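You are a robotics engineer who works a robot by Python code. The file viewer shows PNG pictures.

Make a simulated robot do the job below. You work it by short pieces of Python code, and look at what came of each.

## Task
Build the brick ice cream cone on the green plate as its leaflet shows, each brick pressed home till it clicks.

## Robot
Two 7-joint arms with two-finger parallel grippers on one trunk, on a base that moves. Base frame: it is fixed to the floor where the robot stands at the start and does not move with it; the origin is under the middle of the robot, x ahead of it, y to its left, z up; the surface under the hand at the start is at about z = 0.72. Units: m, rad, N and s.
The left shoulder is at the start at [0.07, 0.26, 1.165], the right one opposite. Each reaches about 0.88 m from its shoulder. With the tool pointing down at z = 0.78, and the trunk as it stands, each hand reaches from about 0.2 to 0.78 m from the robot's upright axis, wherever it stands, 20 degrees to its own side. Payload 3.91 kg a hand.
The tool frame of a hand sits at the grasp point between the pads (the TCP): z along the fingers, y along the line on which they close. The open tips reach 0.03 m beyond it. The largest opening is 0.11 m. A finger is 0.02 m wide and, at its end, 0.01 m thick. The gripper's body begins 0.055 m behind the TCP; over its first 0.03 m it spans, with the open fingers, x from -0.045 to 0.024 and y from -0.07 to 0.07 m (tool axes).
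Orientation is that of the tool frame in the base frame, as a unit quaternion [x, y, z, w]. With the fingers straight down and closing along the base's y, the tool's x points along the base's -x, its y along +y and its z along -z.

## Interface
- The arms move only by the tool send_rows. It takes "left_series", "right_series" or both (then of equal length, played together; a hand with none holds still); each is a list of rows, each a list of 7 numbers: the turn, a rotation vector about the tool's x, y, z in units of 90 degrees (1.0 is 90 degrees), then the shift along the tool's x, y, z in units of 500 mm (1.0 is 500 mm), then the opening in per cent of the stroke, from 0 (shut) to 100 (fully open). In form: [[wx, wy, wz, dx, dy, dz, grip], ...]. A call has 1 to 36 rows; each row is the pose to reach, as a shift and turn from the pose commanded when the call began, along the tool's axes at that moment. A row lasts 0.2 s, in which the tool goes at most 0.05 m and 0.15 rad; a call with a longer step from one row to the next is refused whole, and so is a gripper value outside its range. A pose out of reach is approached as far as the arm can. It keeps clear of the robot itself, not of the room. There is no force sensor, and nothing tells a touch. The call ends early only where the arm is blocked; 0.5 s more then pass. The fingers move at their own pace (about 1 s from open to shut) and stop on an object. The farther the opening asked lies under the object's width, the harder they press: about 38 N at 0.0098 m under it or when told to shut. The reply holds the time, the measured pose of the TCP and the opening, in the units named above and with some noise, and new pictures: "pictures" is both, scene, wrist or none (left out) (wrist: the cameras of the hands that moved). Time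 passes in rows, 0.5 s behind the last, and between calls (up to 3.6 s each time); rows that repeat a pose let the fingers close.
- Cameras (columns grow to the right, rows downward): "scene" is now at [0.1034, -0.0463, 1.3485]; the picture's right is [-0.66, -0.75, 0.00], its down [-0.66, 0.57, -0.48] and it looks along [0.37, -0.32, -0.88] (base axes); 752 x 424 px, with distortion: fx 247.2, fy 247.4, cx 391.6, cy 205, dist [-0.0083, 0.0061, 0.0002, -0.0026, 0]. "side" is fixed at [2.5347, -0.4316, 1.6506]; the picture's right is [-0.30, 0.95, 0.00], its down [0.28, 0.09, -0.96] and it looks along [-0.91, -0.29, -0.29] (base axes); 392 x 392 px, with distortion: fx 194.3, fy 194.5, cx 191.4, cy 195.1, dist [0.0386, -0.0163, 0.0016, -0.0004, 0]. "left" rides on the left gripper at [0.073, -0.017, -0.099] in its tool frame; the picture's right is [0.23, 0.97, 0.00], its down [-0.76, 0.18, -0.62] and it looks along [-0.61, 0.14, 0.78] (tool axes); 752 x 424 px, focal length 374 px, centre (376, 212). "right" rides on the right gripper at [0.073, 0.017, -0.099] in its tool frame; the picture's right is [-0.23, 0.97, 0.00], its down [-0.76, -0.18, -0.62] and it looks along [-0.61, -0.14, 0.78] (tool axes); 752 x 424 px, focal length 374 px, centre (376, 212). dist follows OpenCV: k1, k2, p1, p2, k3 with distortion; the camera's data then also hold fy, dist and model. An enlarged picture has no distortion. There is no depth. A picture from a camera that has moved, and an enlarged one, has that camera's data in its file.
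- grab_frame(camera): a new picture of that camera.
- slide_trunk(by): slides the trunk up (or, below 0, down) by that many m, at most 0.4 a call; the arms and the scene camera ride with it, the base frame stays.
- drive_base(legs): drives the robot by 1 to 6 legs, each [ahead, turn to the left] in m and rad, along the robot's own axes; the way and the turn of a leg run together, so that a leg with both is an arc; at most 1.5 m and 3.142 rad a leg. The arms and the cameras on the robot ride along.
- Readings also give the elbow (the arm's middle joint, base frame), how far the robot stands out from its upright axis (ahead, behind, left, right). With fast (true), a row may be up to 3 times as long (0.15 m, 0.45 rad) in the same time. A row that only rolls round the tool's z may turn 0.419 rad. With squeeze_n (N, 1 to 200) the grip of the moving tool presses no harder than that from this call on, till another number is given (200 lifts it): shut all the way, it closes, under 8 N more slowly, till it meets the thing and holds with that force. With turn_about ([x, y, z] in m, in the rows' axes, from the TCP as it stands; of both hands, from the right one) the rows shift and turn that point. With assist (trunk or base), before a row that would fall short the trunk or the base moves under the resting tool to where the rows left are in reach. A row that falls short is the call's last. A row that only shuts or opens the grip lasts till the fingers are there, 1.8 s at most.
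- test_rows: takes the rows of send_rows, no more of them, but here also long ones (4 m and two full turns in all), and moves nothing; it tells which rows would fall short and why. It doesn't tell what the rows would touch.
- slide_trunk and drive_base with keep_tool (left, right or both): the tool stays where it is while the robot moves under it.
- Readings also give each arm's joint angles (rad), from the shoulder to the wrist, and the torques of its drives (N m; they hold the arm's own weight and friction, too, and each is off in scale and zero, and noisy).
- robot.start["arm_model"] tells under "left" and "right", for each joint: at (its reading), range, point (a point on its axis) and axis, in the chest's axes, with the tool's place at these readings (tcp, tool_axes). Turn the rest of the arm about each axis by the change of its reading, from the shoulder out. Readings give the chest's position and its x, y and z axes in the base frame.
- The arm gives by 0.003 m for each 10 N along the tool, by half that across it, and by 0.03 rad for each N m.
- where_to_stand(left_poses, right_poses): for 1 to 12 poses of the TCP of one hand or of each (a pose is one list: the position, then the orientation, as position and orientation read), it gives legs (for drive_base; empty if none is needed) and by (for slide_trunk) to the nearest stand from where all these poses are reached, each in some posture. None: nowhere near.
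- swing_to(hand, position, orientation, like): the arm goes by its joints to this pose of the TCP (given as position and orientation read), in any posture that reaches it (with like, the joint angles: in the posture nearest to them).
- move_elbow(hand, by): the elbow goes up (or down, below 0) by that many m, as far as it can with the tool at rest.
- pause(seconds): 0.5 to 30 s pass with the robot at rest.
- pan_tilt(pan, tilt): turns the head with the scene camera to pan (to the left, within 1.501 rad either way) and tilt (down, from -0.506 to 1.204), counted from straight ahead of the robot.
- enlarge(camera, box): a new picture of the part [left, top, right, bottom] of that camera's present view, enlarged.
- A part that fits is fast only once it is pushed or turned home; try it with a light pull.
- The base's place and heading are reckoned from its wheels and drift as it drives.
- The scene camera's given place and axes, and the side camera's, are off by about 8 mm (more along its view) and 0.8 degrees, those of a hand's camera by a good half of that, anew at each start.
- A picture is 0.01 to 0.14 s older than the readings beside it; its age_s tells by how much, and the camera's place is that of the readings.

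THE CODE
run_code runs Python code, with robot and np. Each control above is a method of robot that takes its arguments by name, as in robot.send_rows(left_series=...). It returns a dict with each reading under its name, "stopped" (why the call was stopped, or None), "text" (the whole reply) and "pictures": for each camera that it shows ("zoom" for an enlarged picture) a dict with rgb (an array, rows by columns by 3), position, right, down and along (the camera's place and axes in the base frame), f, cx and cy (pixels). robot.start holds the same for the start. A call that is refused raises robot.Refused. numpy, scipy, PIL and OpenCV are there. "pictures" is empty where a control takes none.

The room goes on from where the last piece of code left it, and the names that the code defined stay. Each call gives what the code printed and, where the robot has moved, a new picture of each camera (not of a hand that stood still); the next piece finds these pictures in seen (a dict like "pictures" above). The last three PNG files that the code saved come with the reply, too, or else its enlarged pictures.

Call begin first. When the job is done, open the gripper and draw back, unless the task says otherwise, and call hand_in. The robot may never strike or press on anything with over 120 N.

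Request:
begin()

```text
The code runs in /workdir/runs/start0.
time: 0.0
left_position: [0.453, 0.3585, 1.0362]
left_orientation: [0.0, 1.0, -0.001, 0.001]
left_width: 0.1102
left_joint angles: [2.204, 0.881, -1.998, 2.049, -1.459, 0.38, 2.676]
left_joint torques: [16.71, -5.52, 7.01, -2.57, 0.24, -0.17, -0.13]
left_elbow: [0.2886, 0.5341, 1.3106]
right_position: [0.4003, -0.4916, 1.0434]
right_orientation: [0.001, 1.0, 0.0, 0.0]
right_width: 0.1098
right_joint angles: [-0.321, 2.238, 0.204, 2.04, -1.1, 0.468, 2.334]
right_joint torques: [11.78, 13.9, 7.88, -3.27, 0.01, -0.25, -0.05]
right_elbow: [0.1724, -0.5523, 1.3834]
trunk travel left (down, up): [-0.675, 0.265]
robot x, y, heading: [-0.0024, -0.0009, -0.003]
stands out: [0.505, 0.284, 0.61, 0.637]
chest position: [0.0003, -0.0001, 1.1645]
chest axes: [[1.0, 0.0, -0.0001], [0.0, 1.0, 0.0], [0.0001, 0.0, 1.0]]
head pan, tilt: [-0.716, 1.066]
at 0 s; pictures: scene, right, left, side
```

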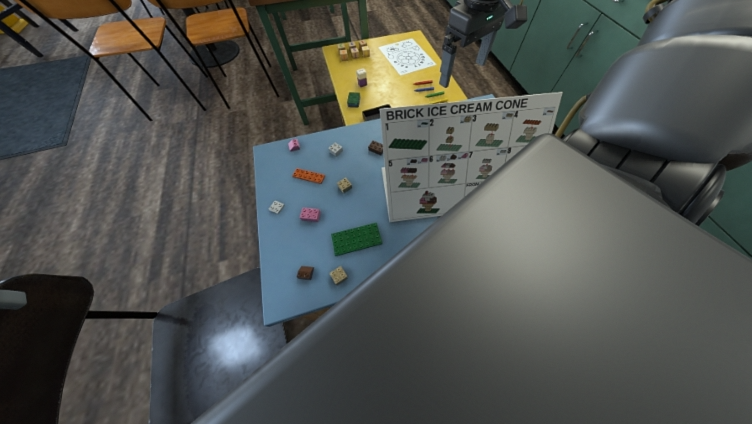

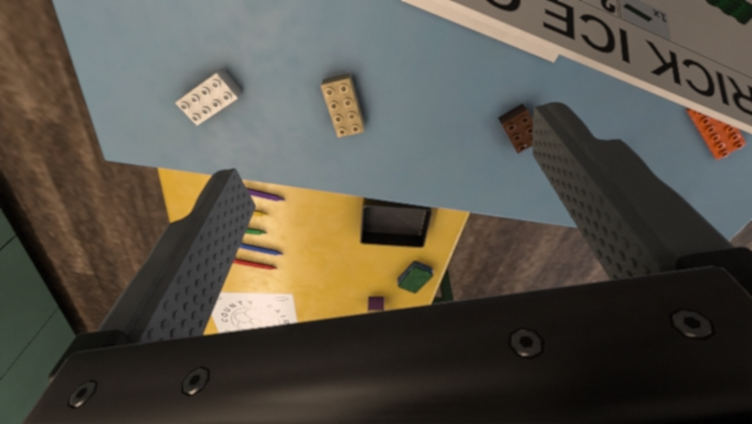

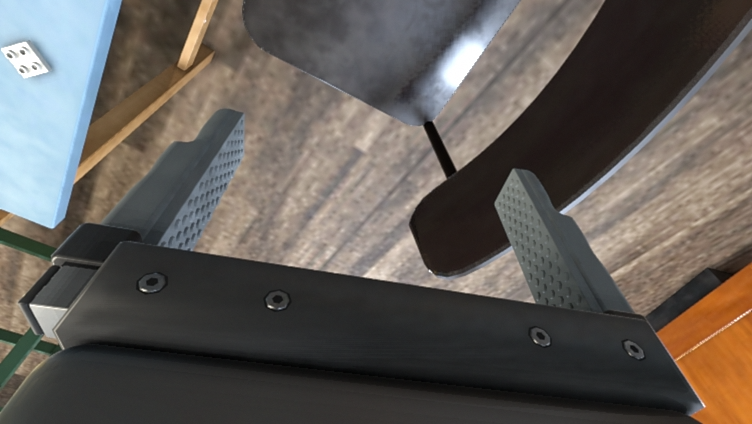

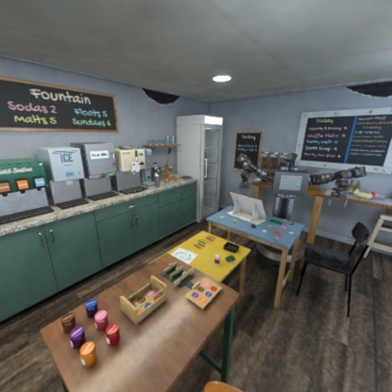

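```python
r=robot.enlarge(camera="scene",box=[375,85,575,230])
print(r['text'])
r=robot.enlarge(camera="scene",box=[250,125,420,300])
r=robot.enlarge(camera="side",box=[190,160,392,320])
print(robot.start.keys())
print(robot.start['arm_model'])
```

```text
2.88 times; it has an f, cx and cy of its own
dict_keys(['stopped', 'text', 'time', 'left_position', 'left_orientation', 'left_width', 'left_joint angles', 'left_joint torques', 'left_elbow', 'right_position', 'right_orientation', 'right_width', 'right_joint angles', 'right_joint torques', 'right_elbow', 'trunk travel left (down, up)', 'robot x, y, heading', 'stands out', 'chest position', 'chest axes', 'head pan, tilt', 'pictures', 'arm_model'])
{'left': {'at': [2.20383, 0.88104, -1.99805, 2.04937, -1.45997, 0.37996, 2.67507], 'range': [[-1.15192, 2.96706], [-0.40143, 2.56563], [-2.56563, 2.56563], [0.03491, 2.51327], [-1.46608, 1.46608], [-2.00713, 2.00713], [-3.00197, 3.00197]], 'point': [[0.0698, 0.1878, 0.0001], [0.0698, 0.2602, 0.0001], [0.1281, 0.3478, 0.0428], [0.2891, 0.5342, 0.145], [0.4271, 0.3454, 0.1331], [0.4529, 0.3583, 0.0611], [0.453, 0.3582, 0.0061]], 'axis': [[0.0, -1.0, 0.0], [-0.5916, 0.0, 0.8062], [-0.513, -0.7714, -0.3764], [0.2807, 0.2637, -0.9229], [-0.8289, -0.4181, -0.3716], [-0.4498, 0.8931, -0.0015], [-0.0013, 0.001, 1.0]], 'slides': [False, False, False, False, False, False, False], 'tcp': [0.4531, 0.3581, -0.1289], 'tool_axes': [[-1.0, -0.0001, -0.0013], [-0.0001, 1.0, -0.001], [0.0013, -0.001, -1.0]]}, 'right': {'at': [-0.32044, 2.23664, 0.20368, 2.04029, -1.09886, 0.46827, 2.3342], 'range': [[-1.15192, 2.96706], [-0.40143, 2.56563], [-2.56563, 2.56563], [0.03491, 2.51327], [-1.46608, 1.46608], [-2.00713, 2.00713], [-3.00197, 3.00197]], 'point': [[0.0698, -0.1877, 0.0001], [0.0698, -0.2601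, 0.0001], [0.0919, -0.3494, 0.0667], [0.1738, -0.5538, 0.2171], [0.3753, -0.4653, 0.1369], [0.3995, -0.4907, 0.0678], [0.3995, -0.4907, 0.0128]], 'axis': [[0.0, -1.0, 0.0], [-0.9491, 0.0, 0.3149], [0.1945, -0.7864, 0.5863], [0.0505, 0.605, 0.7946], [0.6167, -0.6447, 0.4517], [0.7226, 0.6912, -0.0001], [0.0002, -0.0003, -1.0]], 'slides': [False, False, False, False, False, False, False], 'tcp': [0.3995, -0.4907, -0.1222], 'tool_axes': [[-1.0, 0.0002, -0.0002], [0.0002, 1.0, -0.0003], [0.0002, -0.0003, -1.0]]}}
at 0 s; pictures: 002_zoom.png, 003_zoom.png, 004_zoom.png
```

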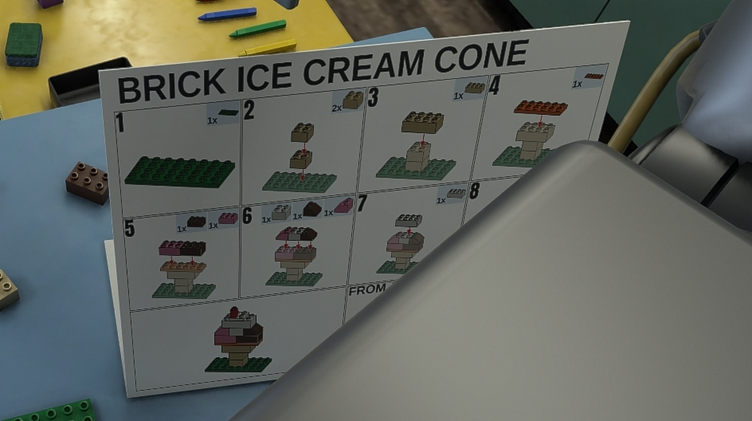

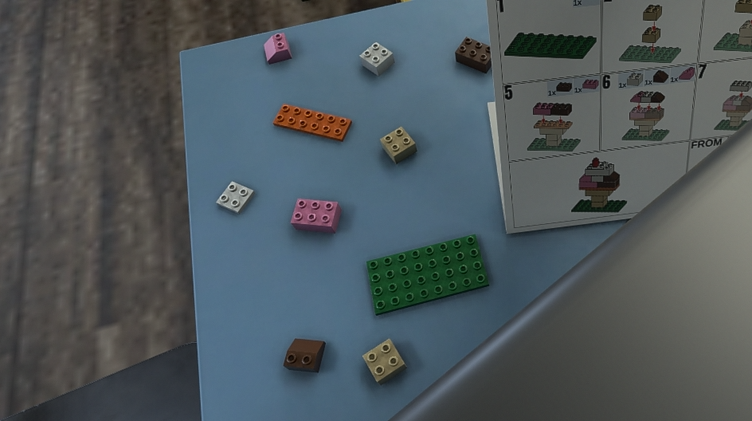

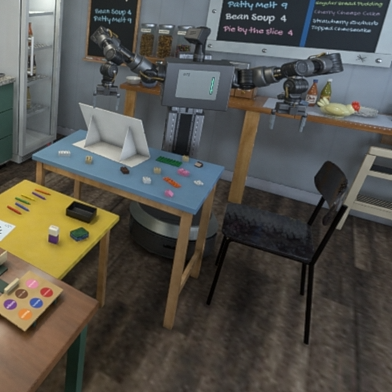

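```python
import cv2, os
from scipy.spatial.transform import Rotation as Rot
from PIL import Image
np.set_printoptions(precision=4,suppress=True)
def ray(p,u,v):
    f=p['f']; fy=p.get('fy',f)
    if p.get('dist') is not None and np.any(np.array(p['dist'])!=0):
        K=np.array([[f,0,p['cx']],[0,fy,p['cy']],[0,0,1.]])
        x,y=cv2.undistortPoints(np.array([[[u,v]]],float),K,np.array(p['dist'],float))[0,0]
    else:
        x=(u-p['cx'])/f;y=(v-p['cy'])/fy
    return np.array(p['right'])*x+np.array(p['down'])*y+np.array(p['along'])
def onz(p,u,v,z):
    d=ray(p,u,v);o=np.array(p['position'])
    return o+d*(z-o[2])/d[2]
def proj(p,X):
    d=np.atleast_2d(np.array(X,float))-np.array(p['position'])
    c=np.stack([d@np.array(p['right']),d@np.array(p['down']),d@np.array(p['along'])],1)
    f=p['f']; fy=p.get('fy',f)
    if p.get('dist') is not None and np.any(np.array(p['dist'])!=0):
        K=np.array([[f,0,p['cx']],[0,fy,p['cy']],[0,0,1.]])
        return cv2.projectPoints(c,np.zeros(3),np.zeros(3),K,np.array(p['dist'],float))[0][:,0]
    return np.stack([f*c[:,0]/c[:,2]+p['cx'],fy*c[:,1]/c[:,2]+p['cy']],1)
S=robot.start['pictures']
for k,v in S.items(): print(k,{a:b for a,b in v.items() if a!='rgb'})
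p=S['scene']
for n,(u,v,z) in dict(tc1=(253,146,.72),tc2=(264,325,.72),tc3=(492,95,.72),g1=(332,233,.725),g2=(377,223,.725),g3=(381,243,.725),g4=(336,254,.725),pinkslope=(294,143,.74),white=(335,148,.74),brown=(375,147,.74),orange=(309,175,.73),tan=(345,183,.74),whitepl=(276,207,.73),pink=(310,212,.74),brslope=(305,271,.74),tan2=(338,273,.74),leafBL=(391,222,.72),leafback=(383,168,.72)).items():
    print(n,onz(p,u,v,z))
p=S['right']
for n,(u,v,z) in dict(tc=(104,160,.72),tc2=(54,0,.72),white=(207,97,.73),tan=(342,105,.74),brown=(520,128,.74),leaf=(555,61,.72),l2=(403,0,.72)).items():
    print(n,onz(p,u,v,z))
```

```text
scene {'position': array([ 0.1034, -0.0463,  1.3485]), 'right': array([-0.656 , -0.7548,  0.0001]), 'down': array([-0.6606,  0.5741, -0.4839]), 'along': array([ 0.3652, -0.3174, -0.8751]), 'f': 247.2, 'cx': 391.6, 'cy': 205.0, 'fy': 247.4, 'dist': array([-0.0083,  0.0061,  0.0002, -0.0026,  0.    ]), 'model': 'radial', 'age_s': 0.021}
right {'position': array([ 0.3259, -0.4736,  1.141 ]), 'right': array([ 0.2262,  0.9741, -0.0009]), 'down': array([ 0.7617, -0.1763,  0.6235]), 'along': array([ 0.6072, -0.1417, -0.7818]), 'f': 374.1, 'cx': 376.0, 'cy': 212.0, 'age_s': 0.032}
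left {'position': array([0.3789, 0.3414, 1.1348]), 'right': array([-0.2264,  0.974 ,  0.0003]), 'down': array([0.7614, 0.1767, 0.6238]), 'along': array([ 0.6076,  0.1415, -0.7816]), 'f': 374.1, 'cx': 376.0, 'cy': 212.0, 'age_s': 0.026}
side {'position': array([ 2.5347, -0.4316,  1.6506]), 'right': array([-0.3009,  0.9537,  0.    ]), 'down': array([ 0.28  ,  0.0884, -0.9559]), 'along': array([-0.9116, -0.2876, -0.2937]), 'f': 194.3, 'cx': 191.4, 'cy': 195.1, 'fy': 194.5, 'dist': array([ 0.0386, -0.0163,  0.0016, -0.0004,  0.    ]), 'model': 'radial', 'age_s': 0.025}
tc1 [ 0.8393 -0.0728  0.72  ]
tc2 [0.3201 0.1516 0.72  ]
tc3 [ 0.4773 -0.8881  0.72  ]
g1 [ 0.4041 -0.0938  0.725 ]
g2 [ 0.3471 -0.2046  0.725 ]
g3 [ 0.295  -0.1756  0.725 ]
g4 [ 0.3486 -0.0683  0.725 ]
pinkslope [ 0.7404 -0.1785  0.74  ]
white [ 0.6352 -0.2671  0.74  ]
brown [ 0.5541 -0.367   0.74  ]
orange [ 0.6065 -0.1487  0.73  ]
tan [ 0.5037 -0.2118  0.74  ]
whitepl [ 0.572  -0.0186  0.73  ]
pink [ 0.4886 -0.0822  0.74  ]
brslope [0.357 0.014 0.74 ]
tan2 [ 0.3    -0.0441  0.74  ]
leafBL [ 0.3258 -0.2374  0.72  ]
leafback [ 0.4845 -0.3415  0.72  ]
tc [ 0.4893 -0.874   0.72  ]
tc2 [ 0.3188 -0.8003  0.72  ]
white [ 0.4403 -0.6964  0.73  ]
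tan [ 0.4799 -0.5487  0.74  ]
brown [ 0.5534 -0.355   0.74  ]
leaf [ 0.492  -0.3125  0.72  ]
l2 [ 0.3971 -0.463   0.72  ]
at 0 s; pictures: none, as the robot has not moved
```

```python
r=robot.enlarge(camera="scene",box=[400,105,525,175])
r=robot.enlarge(camera="scene",box=[385,150,510,220])
r=robot.enlarge(camera="scene",box=[455,95,580,165])
```

```text
at 0 s; pictures: 005_zoom.png, 006_zoom.png, 007_zoom.png
```

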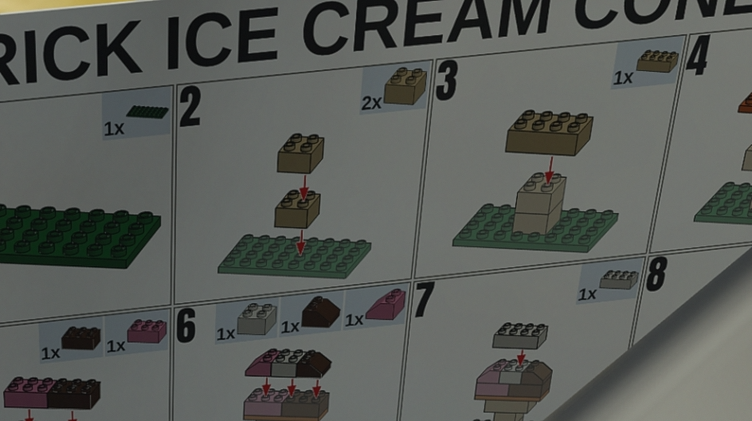

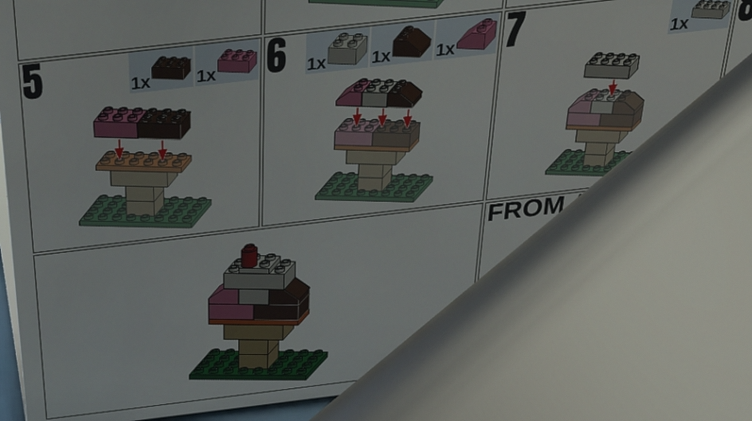

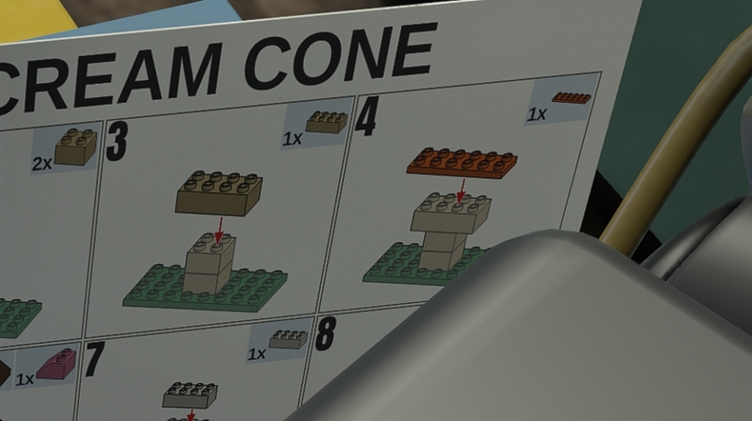

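```python
def save(p,name):
    Image.fromarray(p['rgb'] if isinstance(p,dict) else p).save(name)
r=robot.pan_tilt(pan=-1.3,tilt=0.9); save(r['pictures']['scene'],'a.png')
r=robot.pan_tilt(pan=1.3,tilt=0.9); save(r['pictures']['scene'],'b.png')
r=robot.enlarge(camera="side",box=[200,180,270,250]); save(r['pictures']['zoom'],'c.png')
r=robot.pan_tilt(pan=-0.3,tilt=1.1)
```

```text
at 6 s; pictures: scene, side, a.png, b.png, c.png
```

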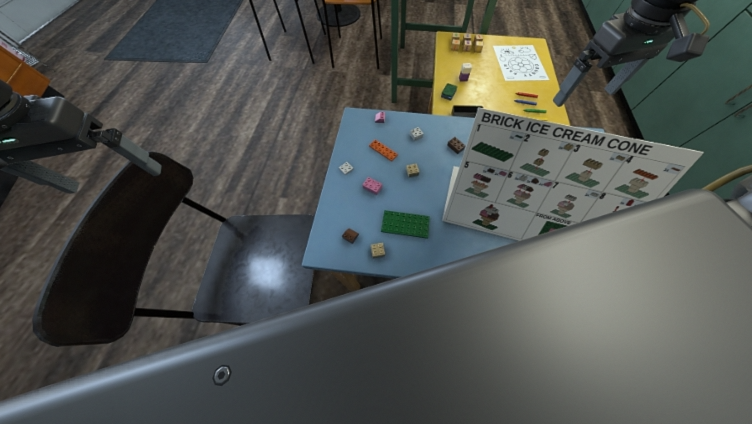

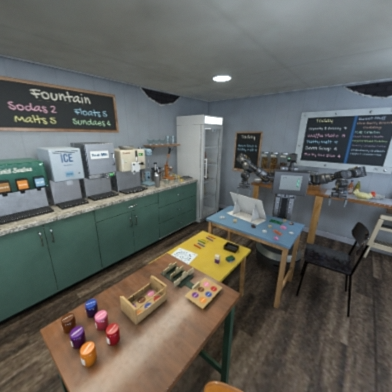

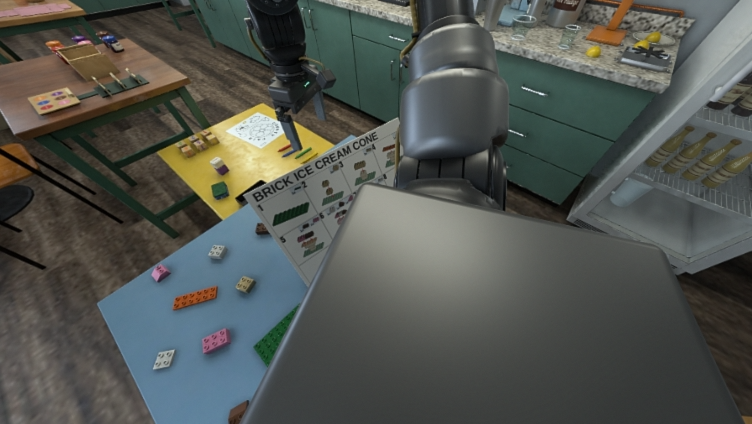

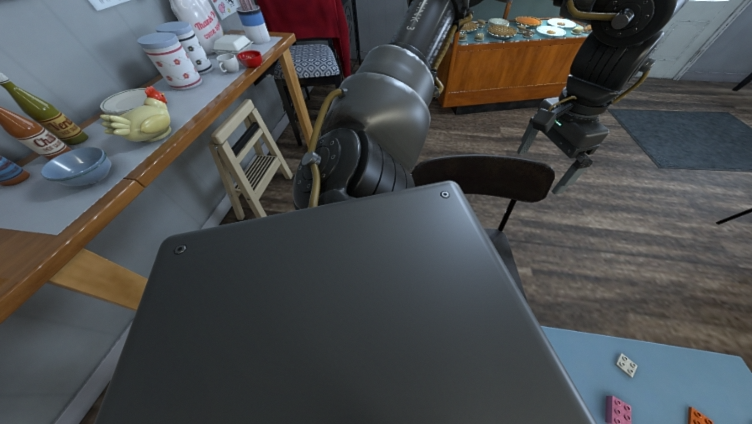

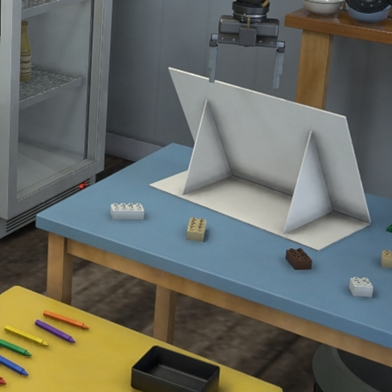

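```python
r=robot.pan_tilt(pan=0.0,tilt=1.2); print(r['pictures']['scene']['position'])
r=robot.enlarge(camera="side",box=[235,200,305,270]); save(r['pictures']['zoom'],'c.png')
```

```text
[ 0.11   -0.0001  1.3398]
at 7 s; pictures: scene, side, c.png
```

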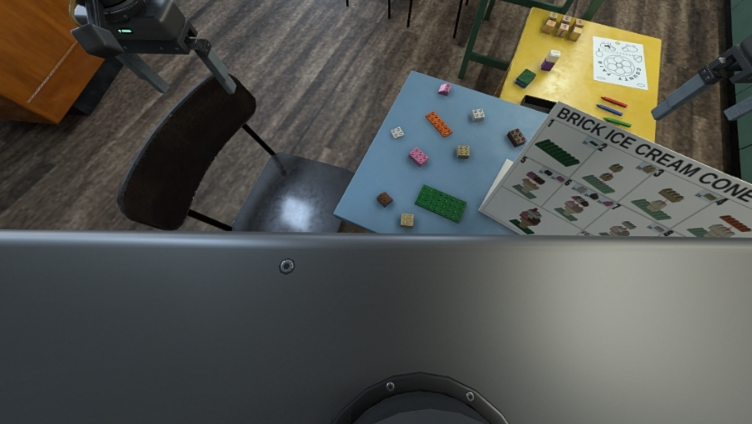

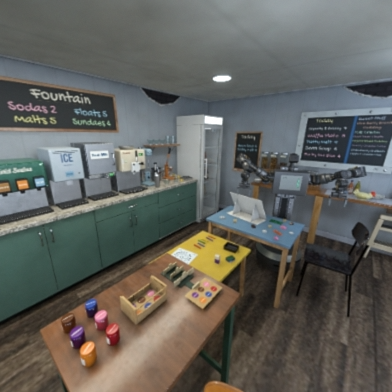

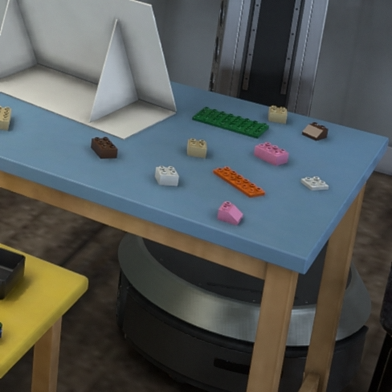

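```python
def tri(obs):
    A=np.zeros((3,3));b=np.zeros(3)
    for p,u,v in obs:
        d=ray(p,u,v);d/=np.linalg.norm(d);M=np.eye(3)-np.outer(d,d);A+=M;b+=M@np.array(p['position'])
    X=np.linalg.solve(A,b)
    return X,[np.linalg.norm(np.cross(X-np.array(p['position']),ray(p,u,v)/np.linalg.norm(ray(p,u,v)))) for p,u,v in obs]
z=robot.enlarge(camera="side",box=[200,180,270,250])['pictures']['zoom']
sc=S['scene']
print(tri([(sc,380,109),(z,346,117)]))
print(tri([(sc,563,92),(z,169,68)]))
print(tri([(sc,391,222),(z,371,222)]))
print(tri([(sc,383,168),(z,320,250)]))
print(tri([(sc,375,147),(z,298,255),(S['right'],518,127)]))
print(tri([(z,197,224),(S['right'],342,105)]))
print(tri([(z,127,207),(S['right'],207,97)]))
```

```text
(array([ 0.4464, -0.3111,  0.987 ]), [np.float64(0.0009014717727831018), np.float64(0.0009014717727830583)])
(array([ 0.2201, -0.6667,  0.9866]), [np.float64(0.0025671042951068237), np.float64(0.002567104295106525)])
(array([ 0.3229, -0.2338,  0.7285]), [np.float64(0.000947509169069447), np.float64(0.000947509169069346)])
(array([ 0.4814, -0.3356,  0.7251]), [np.float64(0.0032978737069985125), np.float64(0.0032978737069984496)])
(array([ 0.5514, -0.3659,  0.7418]), [np.float64(0.0010827375015510091), np.float64(0.008191094350041186), np.float64(0.00805629430208419)])
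(array([ 0.4791, -0.5582,  0.7436]), [np.float64(0.009990823420029962), np.float64(0.009990823420029729)])
(array([ 0.438 , -0.7039,  0.7404]), [np.float64(0.011586247603274117), np.float64(0.011586247603274183)])
at 7 s; pictures: 016_zoom.png
```

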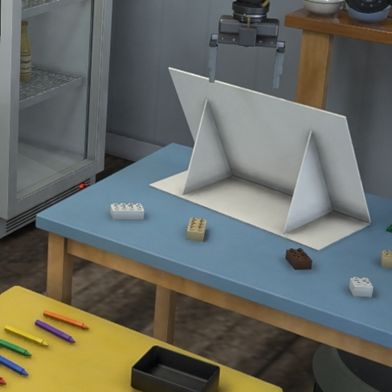

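```python
last=dict(robot.start)
cmd={}
grip={'left':100.,'right':100.}
def upd(r):
    global last
    last=r; return r
def meas(h,r=None):
    r=r or last
    return np.array(r[h+'_position'],float),Rot.from_quat(r[h+'_orientation']).as_matrix()
def sync(h=None):
    for k in ([h] if h else ['left','right']): cmd[k]=meas(k)
def rowfor(h,P,R,g,base=None):
    P0,R0=base or cmd[h]
    w=Rot.from_matrix(R0.T@R).as_rotvec()/(np.pi/2); d=R0.T@(np.array(P)-P0)/0.5
    return [float(x) for x in list(w)+list(d)+[g]]
def path(h,wps,step=0.04,astep=0.12,g=None):
    P0,R0=cmd[h]; out=[]
    g=grip[h] if g is None else g
    for P,R in wps:
        P=np.array(P,float); R=R0 if R is None else R
        rv=Rot.from_matrix(R0.T@R).as_rotvec()
        n=max(1,int(np.ceil(max(np.linalg.norm(P-P0)/step,np.linalg.norm(rv)/astep)-1e-9)))
        for i in range(1,n+1):
            out.append((P0+(P-P0)*i/n,R0@Rot.from_rotvec(rv*i/n).as_matrix(),g))
        P0,R0=P,R
    return out
def play(h,pts,pictures='none',**kw):
    r=None
    for i in range(0,len(pts),36):
        ch=pts[i:i+36]
        rows=[rowfor(h,*c) for c in ch]
        a={h+'_series':rows}
        if pictures!='none' and i+36>=len(pts): a['pictures']=pictures
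        r=upd(robot.send_rows(**a,**kw))
        cmd[h]=(ch[-1][0],ch[-1][1]); grip[h]=ch[-1][2]
        if r['stopped']:
            print('STOPPED',r['stopped']); sync(h); break
    return r
def move(h,P,R=None,step=0.04,g=None,hold=0,pictures='none',**kw):
    pts=path(h,[(P,R)],step=step,g=g); pts+= [pts[-1]]*hold
    return play(h,pts,pictures,**kw)
def err(h):
    P,R=meas(h); return (P-cmd[h][0])*1000, np.degrees(Rot.from_matrix(R@cmd[h][1].T).as_rotvec())
sync()
r=move('right',cmd['right'][0]+[0,0,0.08]); print(r['text']); print(err('right'))
r=upd(robot.drive_base(legs=[[0,-0.55]])); print(r['text'])
r=upd(robot.pan_tilt(pan=-0.2,tilt=1.15))
```

```text
time: 8.2
left_position: [0.4532, 0.3586, 1.0358]
left_orientation: [0.0, 1.0, -0.001, 0.0]
left_width: 0.1102
left_joint angles: [2.203, 0.881, -1.998, 2.049, -1.459, 0.38, 2.676]
left_joint torques: [17.1, -5.18, 7.39, -2.76, 0.19, -0.09, -0.19]
left_elbow: [0.2886, 0.5341, 1.3106]
right_position: [0.401, -0.4887, 1.1236]
right_orientation: [0.001, 1.0, 0.0, 0.0]
right_width: 0.1098
right_joint angles: [-0.204, 2.344, 0.22, 1.946, -1.189, 0.668, 2.251]
right_joint torques: [10.89, 13.98, 7.43, -4.22, 0.07, -0.24, -0.06]
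right_elbow: [0.1541, -0.5261, 1.4237]
right joints allow a turn about the tool's z of: [0.698, -5.236]
trunk travel left (down, up): [-0.675, 0.265]
robot x, y, heading: [-0.0024, -0.0009, -0.003]
stands out: [0.505, 0.284, 0.61, 0.608]
chest position: [0.0004, 0.0, 1.1645]
chest axes: [[1.0, 0.0001, -0.0002], [-0.0001, 1.0, -0.0001], [0.0002, 0.0001, 1.0]]
head pan, tilt: [0.0, 1.199]
(array([0.7, 2.9, 0.2]), array([0., 0., 0.]))
time: 10.3
left_position: [0.5748, 0.0575, 1.035]
left_orientation: [0.28, 0.96, -0.001, 0.0]
left_width: 0.1102
left_joint angles: [2.203, 0.88, -1.997, 2.047, -1.461, 0.38, 2.674]
left_joint torques: [16.51, -5.2, 7.05, -2.53, 0.39, -0.12, -0.17]
left_elbow: [0.5302, 0.2929, 1.3087]
right_position: [0.0771, -0.6276, 1.1219]
right_orientation: [0.279, 0.96, 0.0, 0.0]
right_width: 0.1098
right_joint angles: [-0.208, 2.344, 0.22, 1.944, -1.187, 0.667, 2.251]
right_joint torques: [10.52, 13.99, 7.03, -3.81, -0.05, -0.16, -0.08]
right_elbow: [-0.1522, -0.5277, 1.4192]
trunk travel left (down, up): [-0.675, 0.265]
robot x, y, heading: [-0.0017, -0.0023, -0.572]
stands out: [0.505, 0.284, 0.611, 0.607]
chest position: [0.0008, 0.0004, 1.1645]
chest axes: [[0.8431, -0.5378, -0.0003], [0.5378, 0.8431, -0.0007], [0.0006, 0.0005, 1.0]]
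head pan, tilt: [0.0, 1.199]
at 11 s; pictures: scene, right, left, side
```

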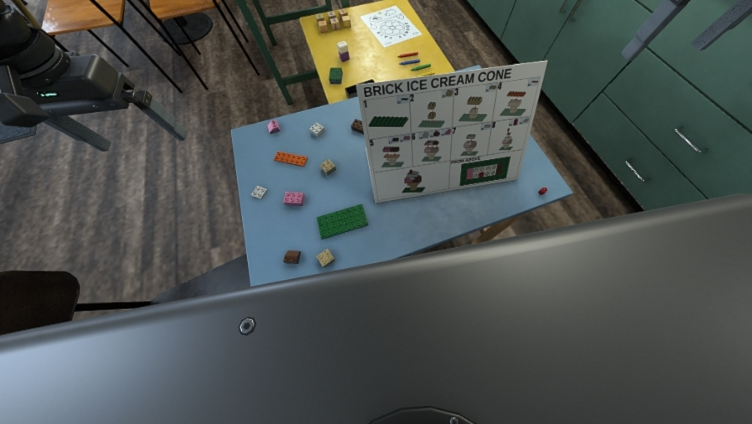

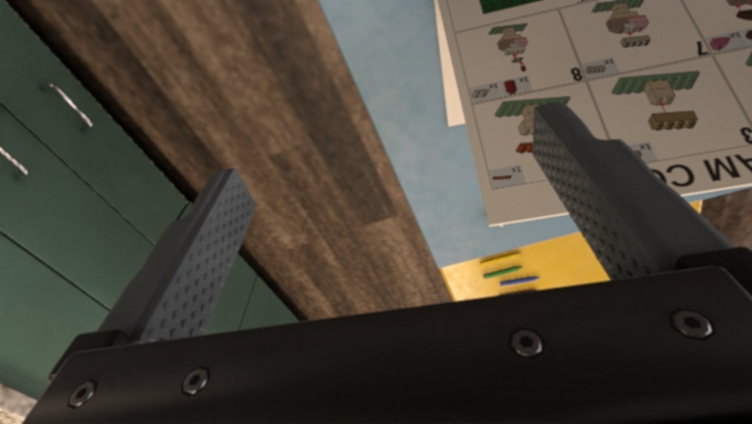

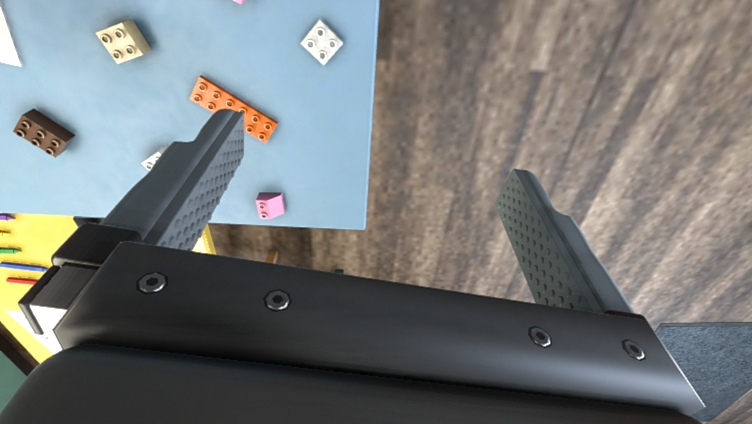

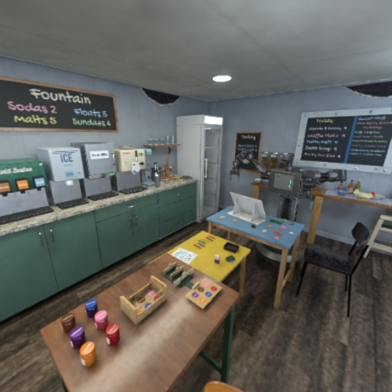

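```python
def zoom(cam,box,name=None,gain=1.0):
    z=robot.enlarge(camera=cam,box=[int(b) for b in box])['pictures']['zoom']
    if name: save(np.clip(z['rgb'].astype(float)*gain,0,255).astype(np.uint8),name)
    return z
sc1=seen['scene']; L1=seen['left']
zoom('scene',[440,115,545,190],'a.png',1.7)
zoom('scene',[365,125,470,200],'b.png',1.7)
zoom('right',[440,0,640,115],'c.png',1.7)
```

```text
at 11 s; pictures: a.png, b.png, c.png
```

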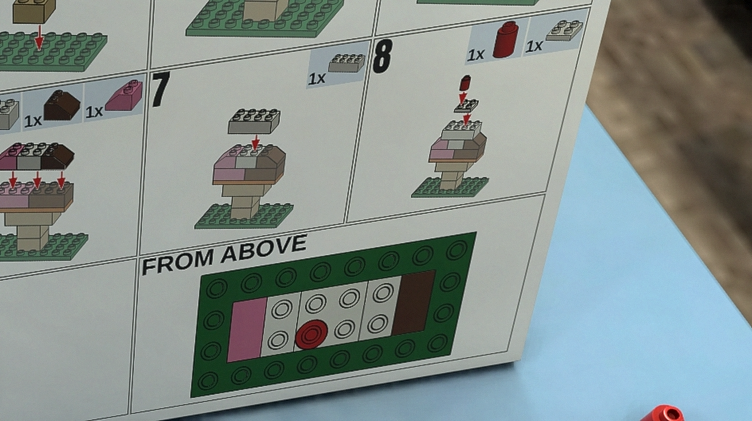

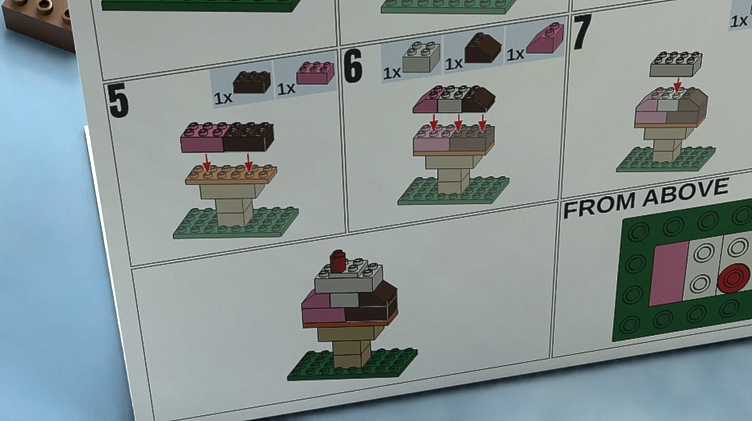

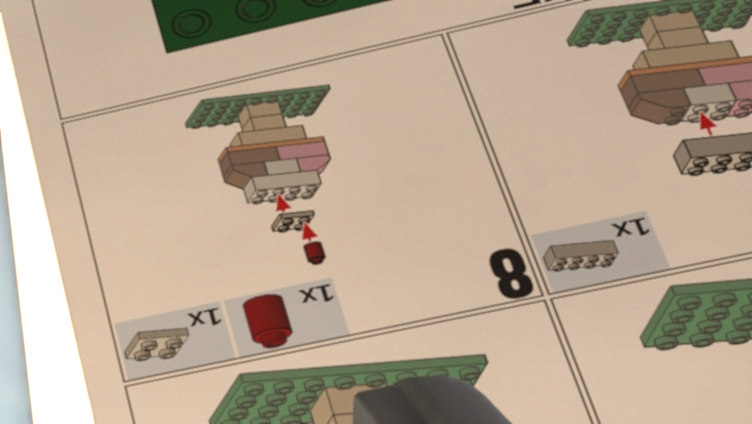

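```python
import time
A=[]
t=time.time()
for i in range(8):
    r=upd(robot.pause(seconds=0.5)); A.append(list(r['right_position'])+list(r['right_orientation'])+list(r['left_position'])+list(r['robot x, y, heading'])+[r['right_width']])
A=np.array(A);print(A);print(A.std(0)); print(time.time()-t)
print(r['right_position'],r['right_orientation'],r['right_joint angles'])
g=robot.grab_frame(camera='right'); print(g.keys(), {a:b for a,b in g['pictures']['right'].items() if a!='rgb'})
print(repr(g['pictures']['right']['right'][0]), repr(g['pictures']['right']['position'][0]))
print(os.listdir('.'))
```

```text
[[ 0.077  -0.6281  1.1215  0.279   0.96    0.      0.      0.5743  0.0574
   1.0353 -0.0017 -0.0023 -0.572   0.1098]
 [ 0.077  -0.6281  1.1215  0.279   0.96    0.      0.      0.5743  0.0574
   1.0354 -0.0017 -0.0023 -0.572   0.1098]
 [ 0.077  -0.6281  1.1215  0.279   0.96    0.      0.      0.5743  0.0574
   1.0354 -0.0017 -0.0023 -0.572   0.1098]
 [ 0.0771 -0.6285  1.1207  0.279   0.96    0.      0.      0.5743  0.0574
   1.0354 -0.0017 -0.0023 -0.572   0.1098]
 [ 0.0771 -0.6285  1.1207  0.279   0.96    0.      0.      0.5752  0.0581
   1.0358 -0.0017 -0.0023 -0.572   0.1098]
 [ 0.0771 -0.6285  1.1206  0.279   0.96    0.      0.      0.5752  0.0582
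   1.0358 -0.0017 -0.0023 -0.572   0.1098]
 [ 0.0771 -0.6285  1.1207  0.279   0.96    0.      0.      0.5753  0.0581
   1.0358 -0.0017 -0.0023 -0.572   0.1098]
 [ 0.0771 -0.6285  1.1206  0.279   0.96    0.      0.      0.5753  0.0581
   1.0358 -0.0017 -0.0023 -0.572   0.1098]]
[0.     0.0002 0.0004 0.     0.     0.     0.     0.0005 0.0004 0.0002
 0.     0.     0.     0.    ]
4.283167123794556
[0.0771, -0.6285, 1.1206] [0.279, 0.96, 0.0, 0.0] [-0.208, 2.344, 0.22, 1.944, -1.187, 0.667, 2.251]
dict_keys(['stopped', 'text', 'taken', 'pictures']) {'position': array([ 0.0235, -0.5751,  1.2199]), 'right': array([ 0.7147,  0.6995, -0.001 ]), 'down': array([ 0.5473, -0.5582,  0.6236]), 'along': array([ 0.4356, -0.4462, -0.7817]), 'f': 374.1, 'cx': 376.0, 'cy': 212.0, 'age_s': 0.053}
np.float64(0.7147) np.float64(0.0235)
['now.json', '.link', '.new', 'a.png', '.mark', 'c.png', '.shown', 'printed.txt', 'pics', 'b.png']
at 16 s; pictures: scene, side
```

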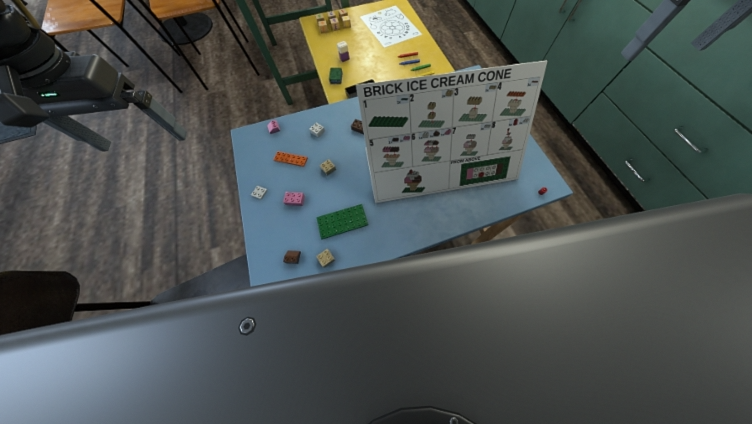

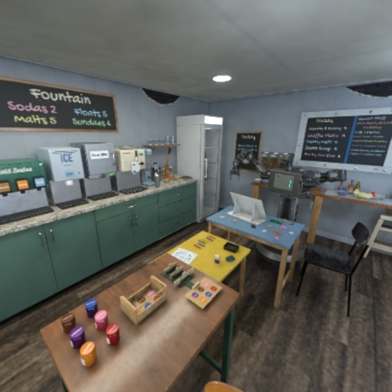

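```python
def Rd(yaw):
    a=np.radians(yaw); return np.array([[np.cos(a),np.sin(a),0],[np.sin(a),-np.cos(a),0],[0,0,-1.]]).T
def yawof(R): return np.degrees(np.arctan2(R[1,0],R[0,0]))
def test(h,wps):
    rows=[rowfor(h,P,R,grip[h]) for P,R in wps]
    r=robot.test_rows(**{h+'_series':rows}); return r['text']
sync()
print('cherry',onz(sc1,543,190,0.73))
print(yawof(cmd['left'][1]),yawof(cmd['right'][1]))
C0=np.array([0.349,-0.135,0])
print(test('left',[(C0+[0,0,1.0],Rd(62.8)),(C0+[0,0,0.86],Rd(62.8)),(C0+[0,0,0.76],Rd(62.8))]))
r=move('left',C0+[0.03,0.05,1.0],Rd(62.8)); print(r['text'],err('left'))
r=move('left',C0+[0.0,0.0,0.87],Rd(62.8)); print(r['text'],err('left'))
```

```text
cherry [ 0.0241 -0.6007  0.73  ]
147.4796213855612 147.5896292570565
every row is in reach
time: 18.6
left_position: [0.3783, -0.0841, 0.9987]
left_orientation: [0.853, 0.522, 0.0, -0.001]
left_width: 0.1102
left_joint angles: [2.136, 0.33, -1.873, 2.379, -1.11, 0.295, 2.131]
left_joint torques: [16.72, 1.29, 5.84, -2.72, 0.3, -0.22, -0.13]
left_elbow: [0.5175, 0.0896, 1.3502]
right_position: [0.0769, -0.6289, 1.1204]
right_orientation: [0.279, 0.96, 0.0, 0.0]
right_width: 0.1098
right_joint angles: [-0.208, 2.346, 0.22, 1.944, -1.187, 0.668, 2.251]
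right_joint torques: [11.53, 12.86, 7.38, -3.9, 0.01, -0.13, -0.1]
right_elbow: [-0.1522, -0.5277, 1.4192]
left joints allow a turn about the tool's z of: [5.061, -0.873]
trunk travel left (down, up): [-0.675, 0.265]
robot x, y, heading: [-0.0017, -0.0023, -0.572]
stands out: [0.462, 0.284, 0.431, 0.609]
chest position: [-0.0003, -0.0012, 1.1651]
chest axes: [[0.8435, -0.5371, -0.0002], [0.5371, 0.8435, 0.0005], [-0.0001, -0.0005, 1.0]]
head pan, tilt: [-0.199, 1.15] (array([-0.7,  0.9, -1.3]), array([0.0978, 0.0597, 0.1297]))
time: 19.9
left_position: [0.3519, -0.1359, 0.8688]
left_orientation: [0.852, 0.524, 0.0, -0.002]
left_width: 0.1102
left_joint angles: [1.824, 0.091, -2.03, 2.199, -1.073, -0.035, 2.138]
left_joint torques: [18.83, 2.37, 6.21, -0.09, 0.27, -0.22, -0.13]
left_elbow: [0.5155, -0.0118, 1.2482]
right_position: [0.077, -0.6289, 1.1203]
right_orientation: [0.279, 0.96, 0.0, 0.0]
right_width: 0.1098
right_joint angles: [-0.209, 2.342, 0.22, 1.946, -1.185, 0.663, 2.253]
right_joint torques: [10.66, 12.54, 7.27, -3.55, -0.11, -0.1, -0.12]
right_elbow: [-0.1537, -0.5293, 1.4211]
left joints allow a turn about the tool's z of: [5.061, -0.873]
trunk travel left (down, up): [-0.675, 0.265]
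robot x, y, heading: [-0.0017, -0.0023, -0.572]
stands out: [0.514, 0.284, 0.348, 0.609]
chest position: [-0.0009, -0.0002, 1.1659]
chest axes: [[0.8435, -0.5371, -0.0002], [0.5371, 0.8435, 0.0004], [0.0, -0.0005, 1.0]]
head pan, tilt: [-0.199, 1.148] (array([ 2.9, -0.9, -1.2]), array([0.1956, 0.1194, 0.385 ]))
at 20 s; pictures: scene, left, side
```

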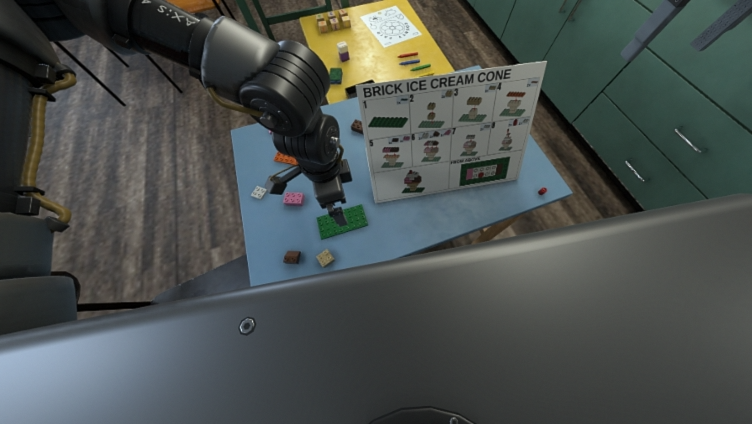

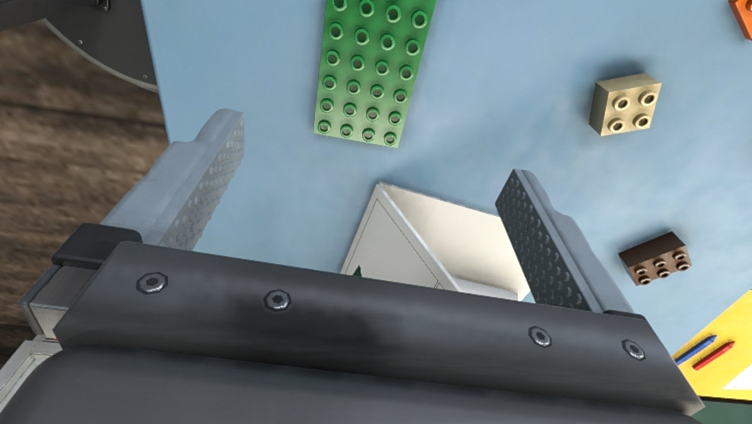

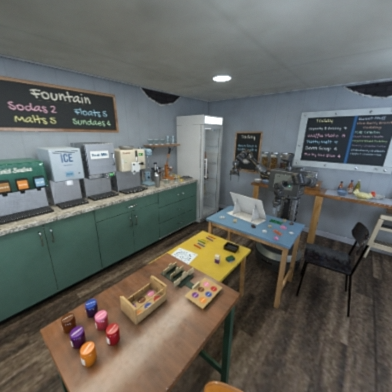

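```python
eL=Rd(62.8)[:,0]
r=move('left',C0+eL*0.05+[0,0,0.84],Rd(62.8)); print(err('left'),r['left_position'])
z=zoom('left',[250,20,480,230],'a.png')
print({a:b for a,b in z.items() if a!='rgb'},z['rgb'].shape)
z=zoom('left',[310,60,435,130],'b.png')
print({a:b for a,b in z.items() if a!='rgb'},z['rgb'].shape)
```

```text
(array([ 0.3451, -1.2708, -1.9   ]), array([0.0381, 0.1575, 0.385 ])) [0.3722, -0.0918, 0.8381]
{'position': array([ 0.3908, -0.0196,  0.9392]), 'right': array([ 0.9709, -0.2394, -0.0017]), 'down': array([-0.186 , -0.7588,  0.6241]), 'along': array([-0.1508, -0.6057, -0.7814]), 'f': 755.4, 'cx': 398.2, 'cy': 387.7, 'age_s': 0.045} (424, 752, 3)
{'position': array([ 0.3908, -0.0196,  0.9392]), 'right': array([ 0.9709, -0.2394, -0.0017]), 'down': array([-0.186 , -0.7588,  0.6241]), 'along': array([-0.1508, -0.6057, -0.7814]), 'f': 2250.7, 'cx': 397.1, 'cy': 915.9, 'age_s': 0.045} (424, 752, 3)
at 21 s; pictures: scene, left, side, a.png, b.png
```

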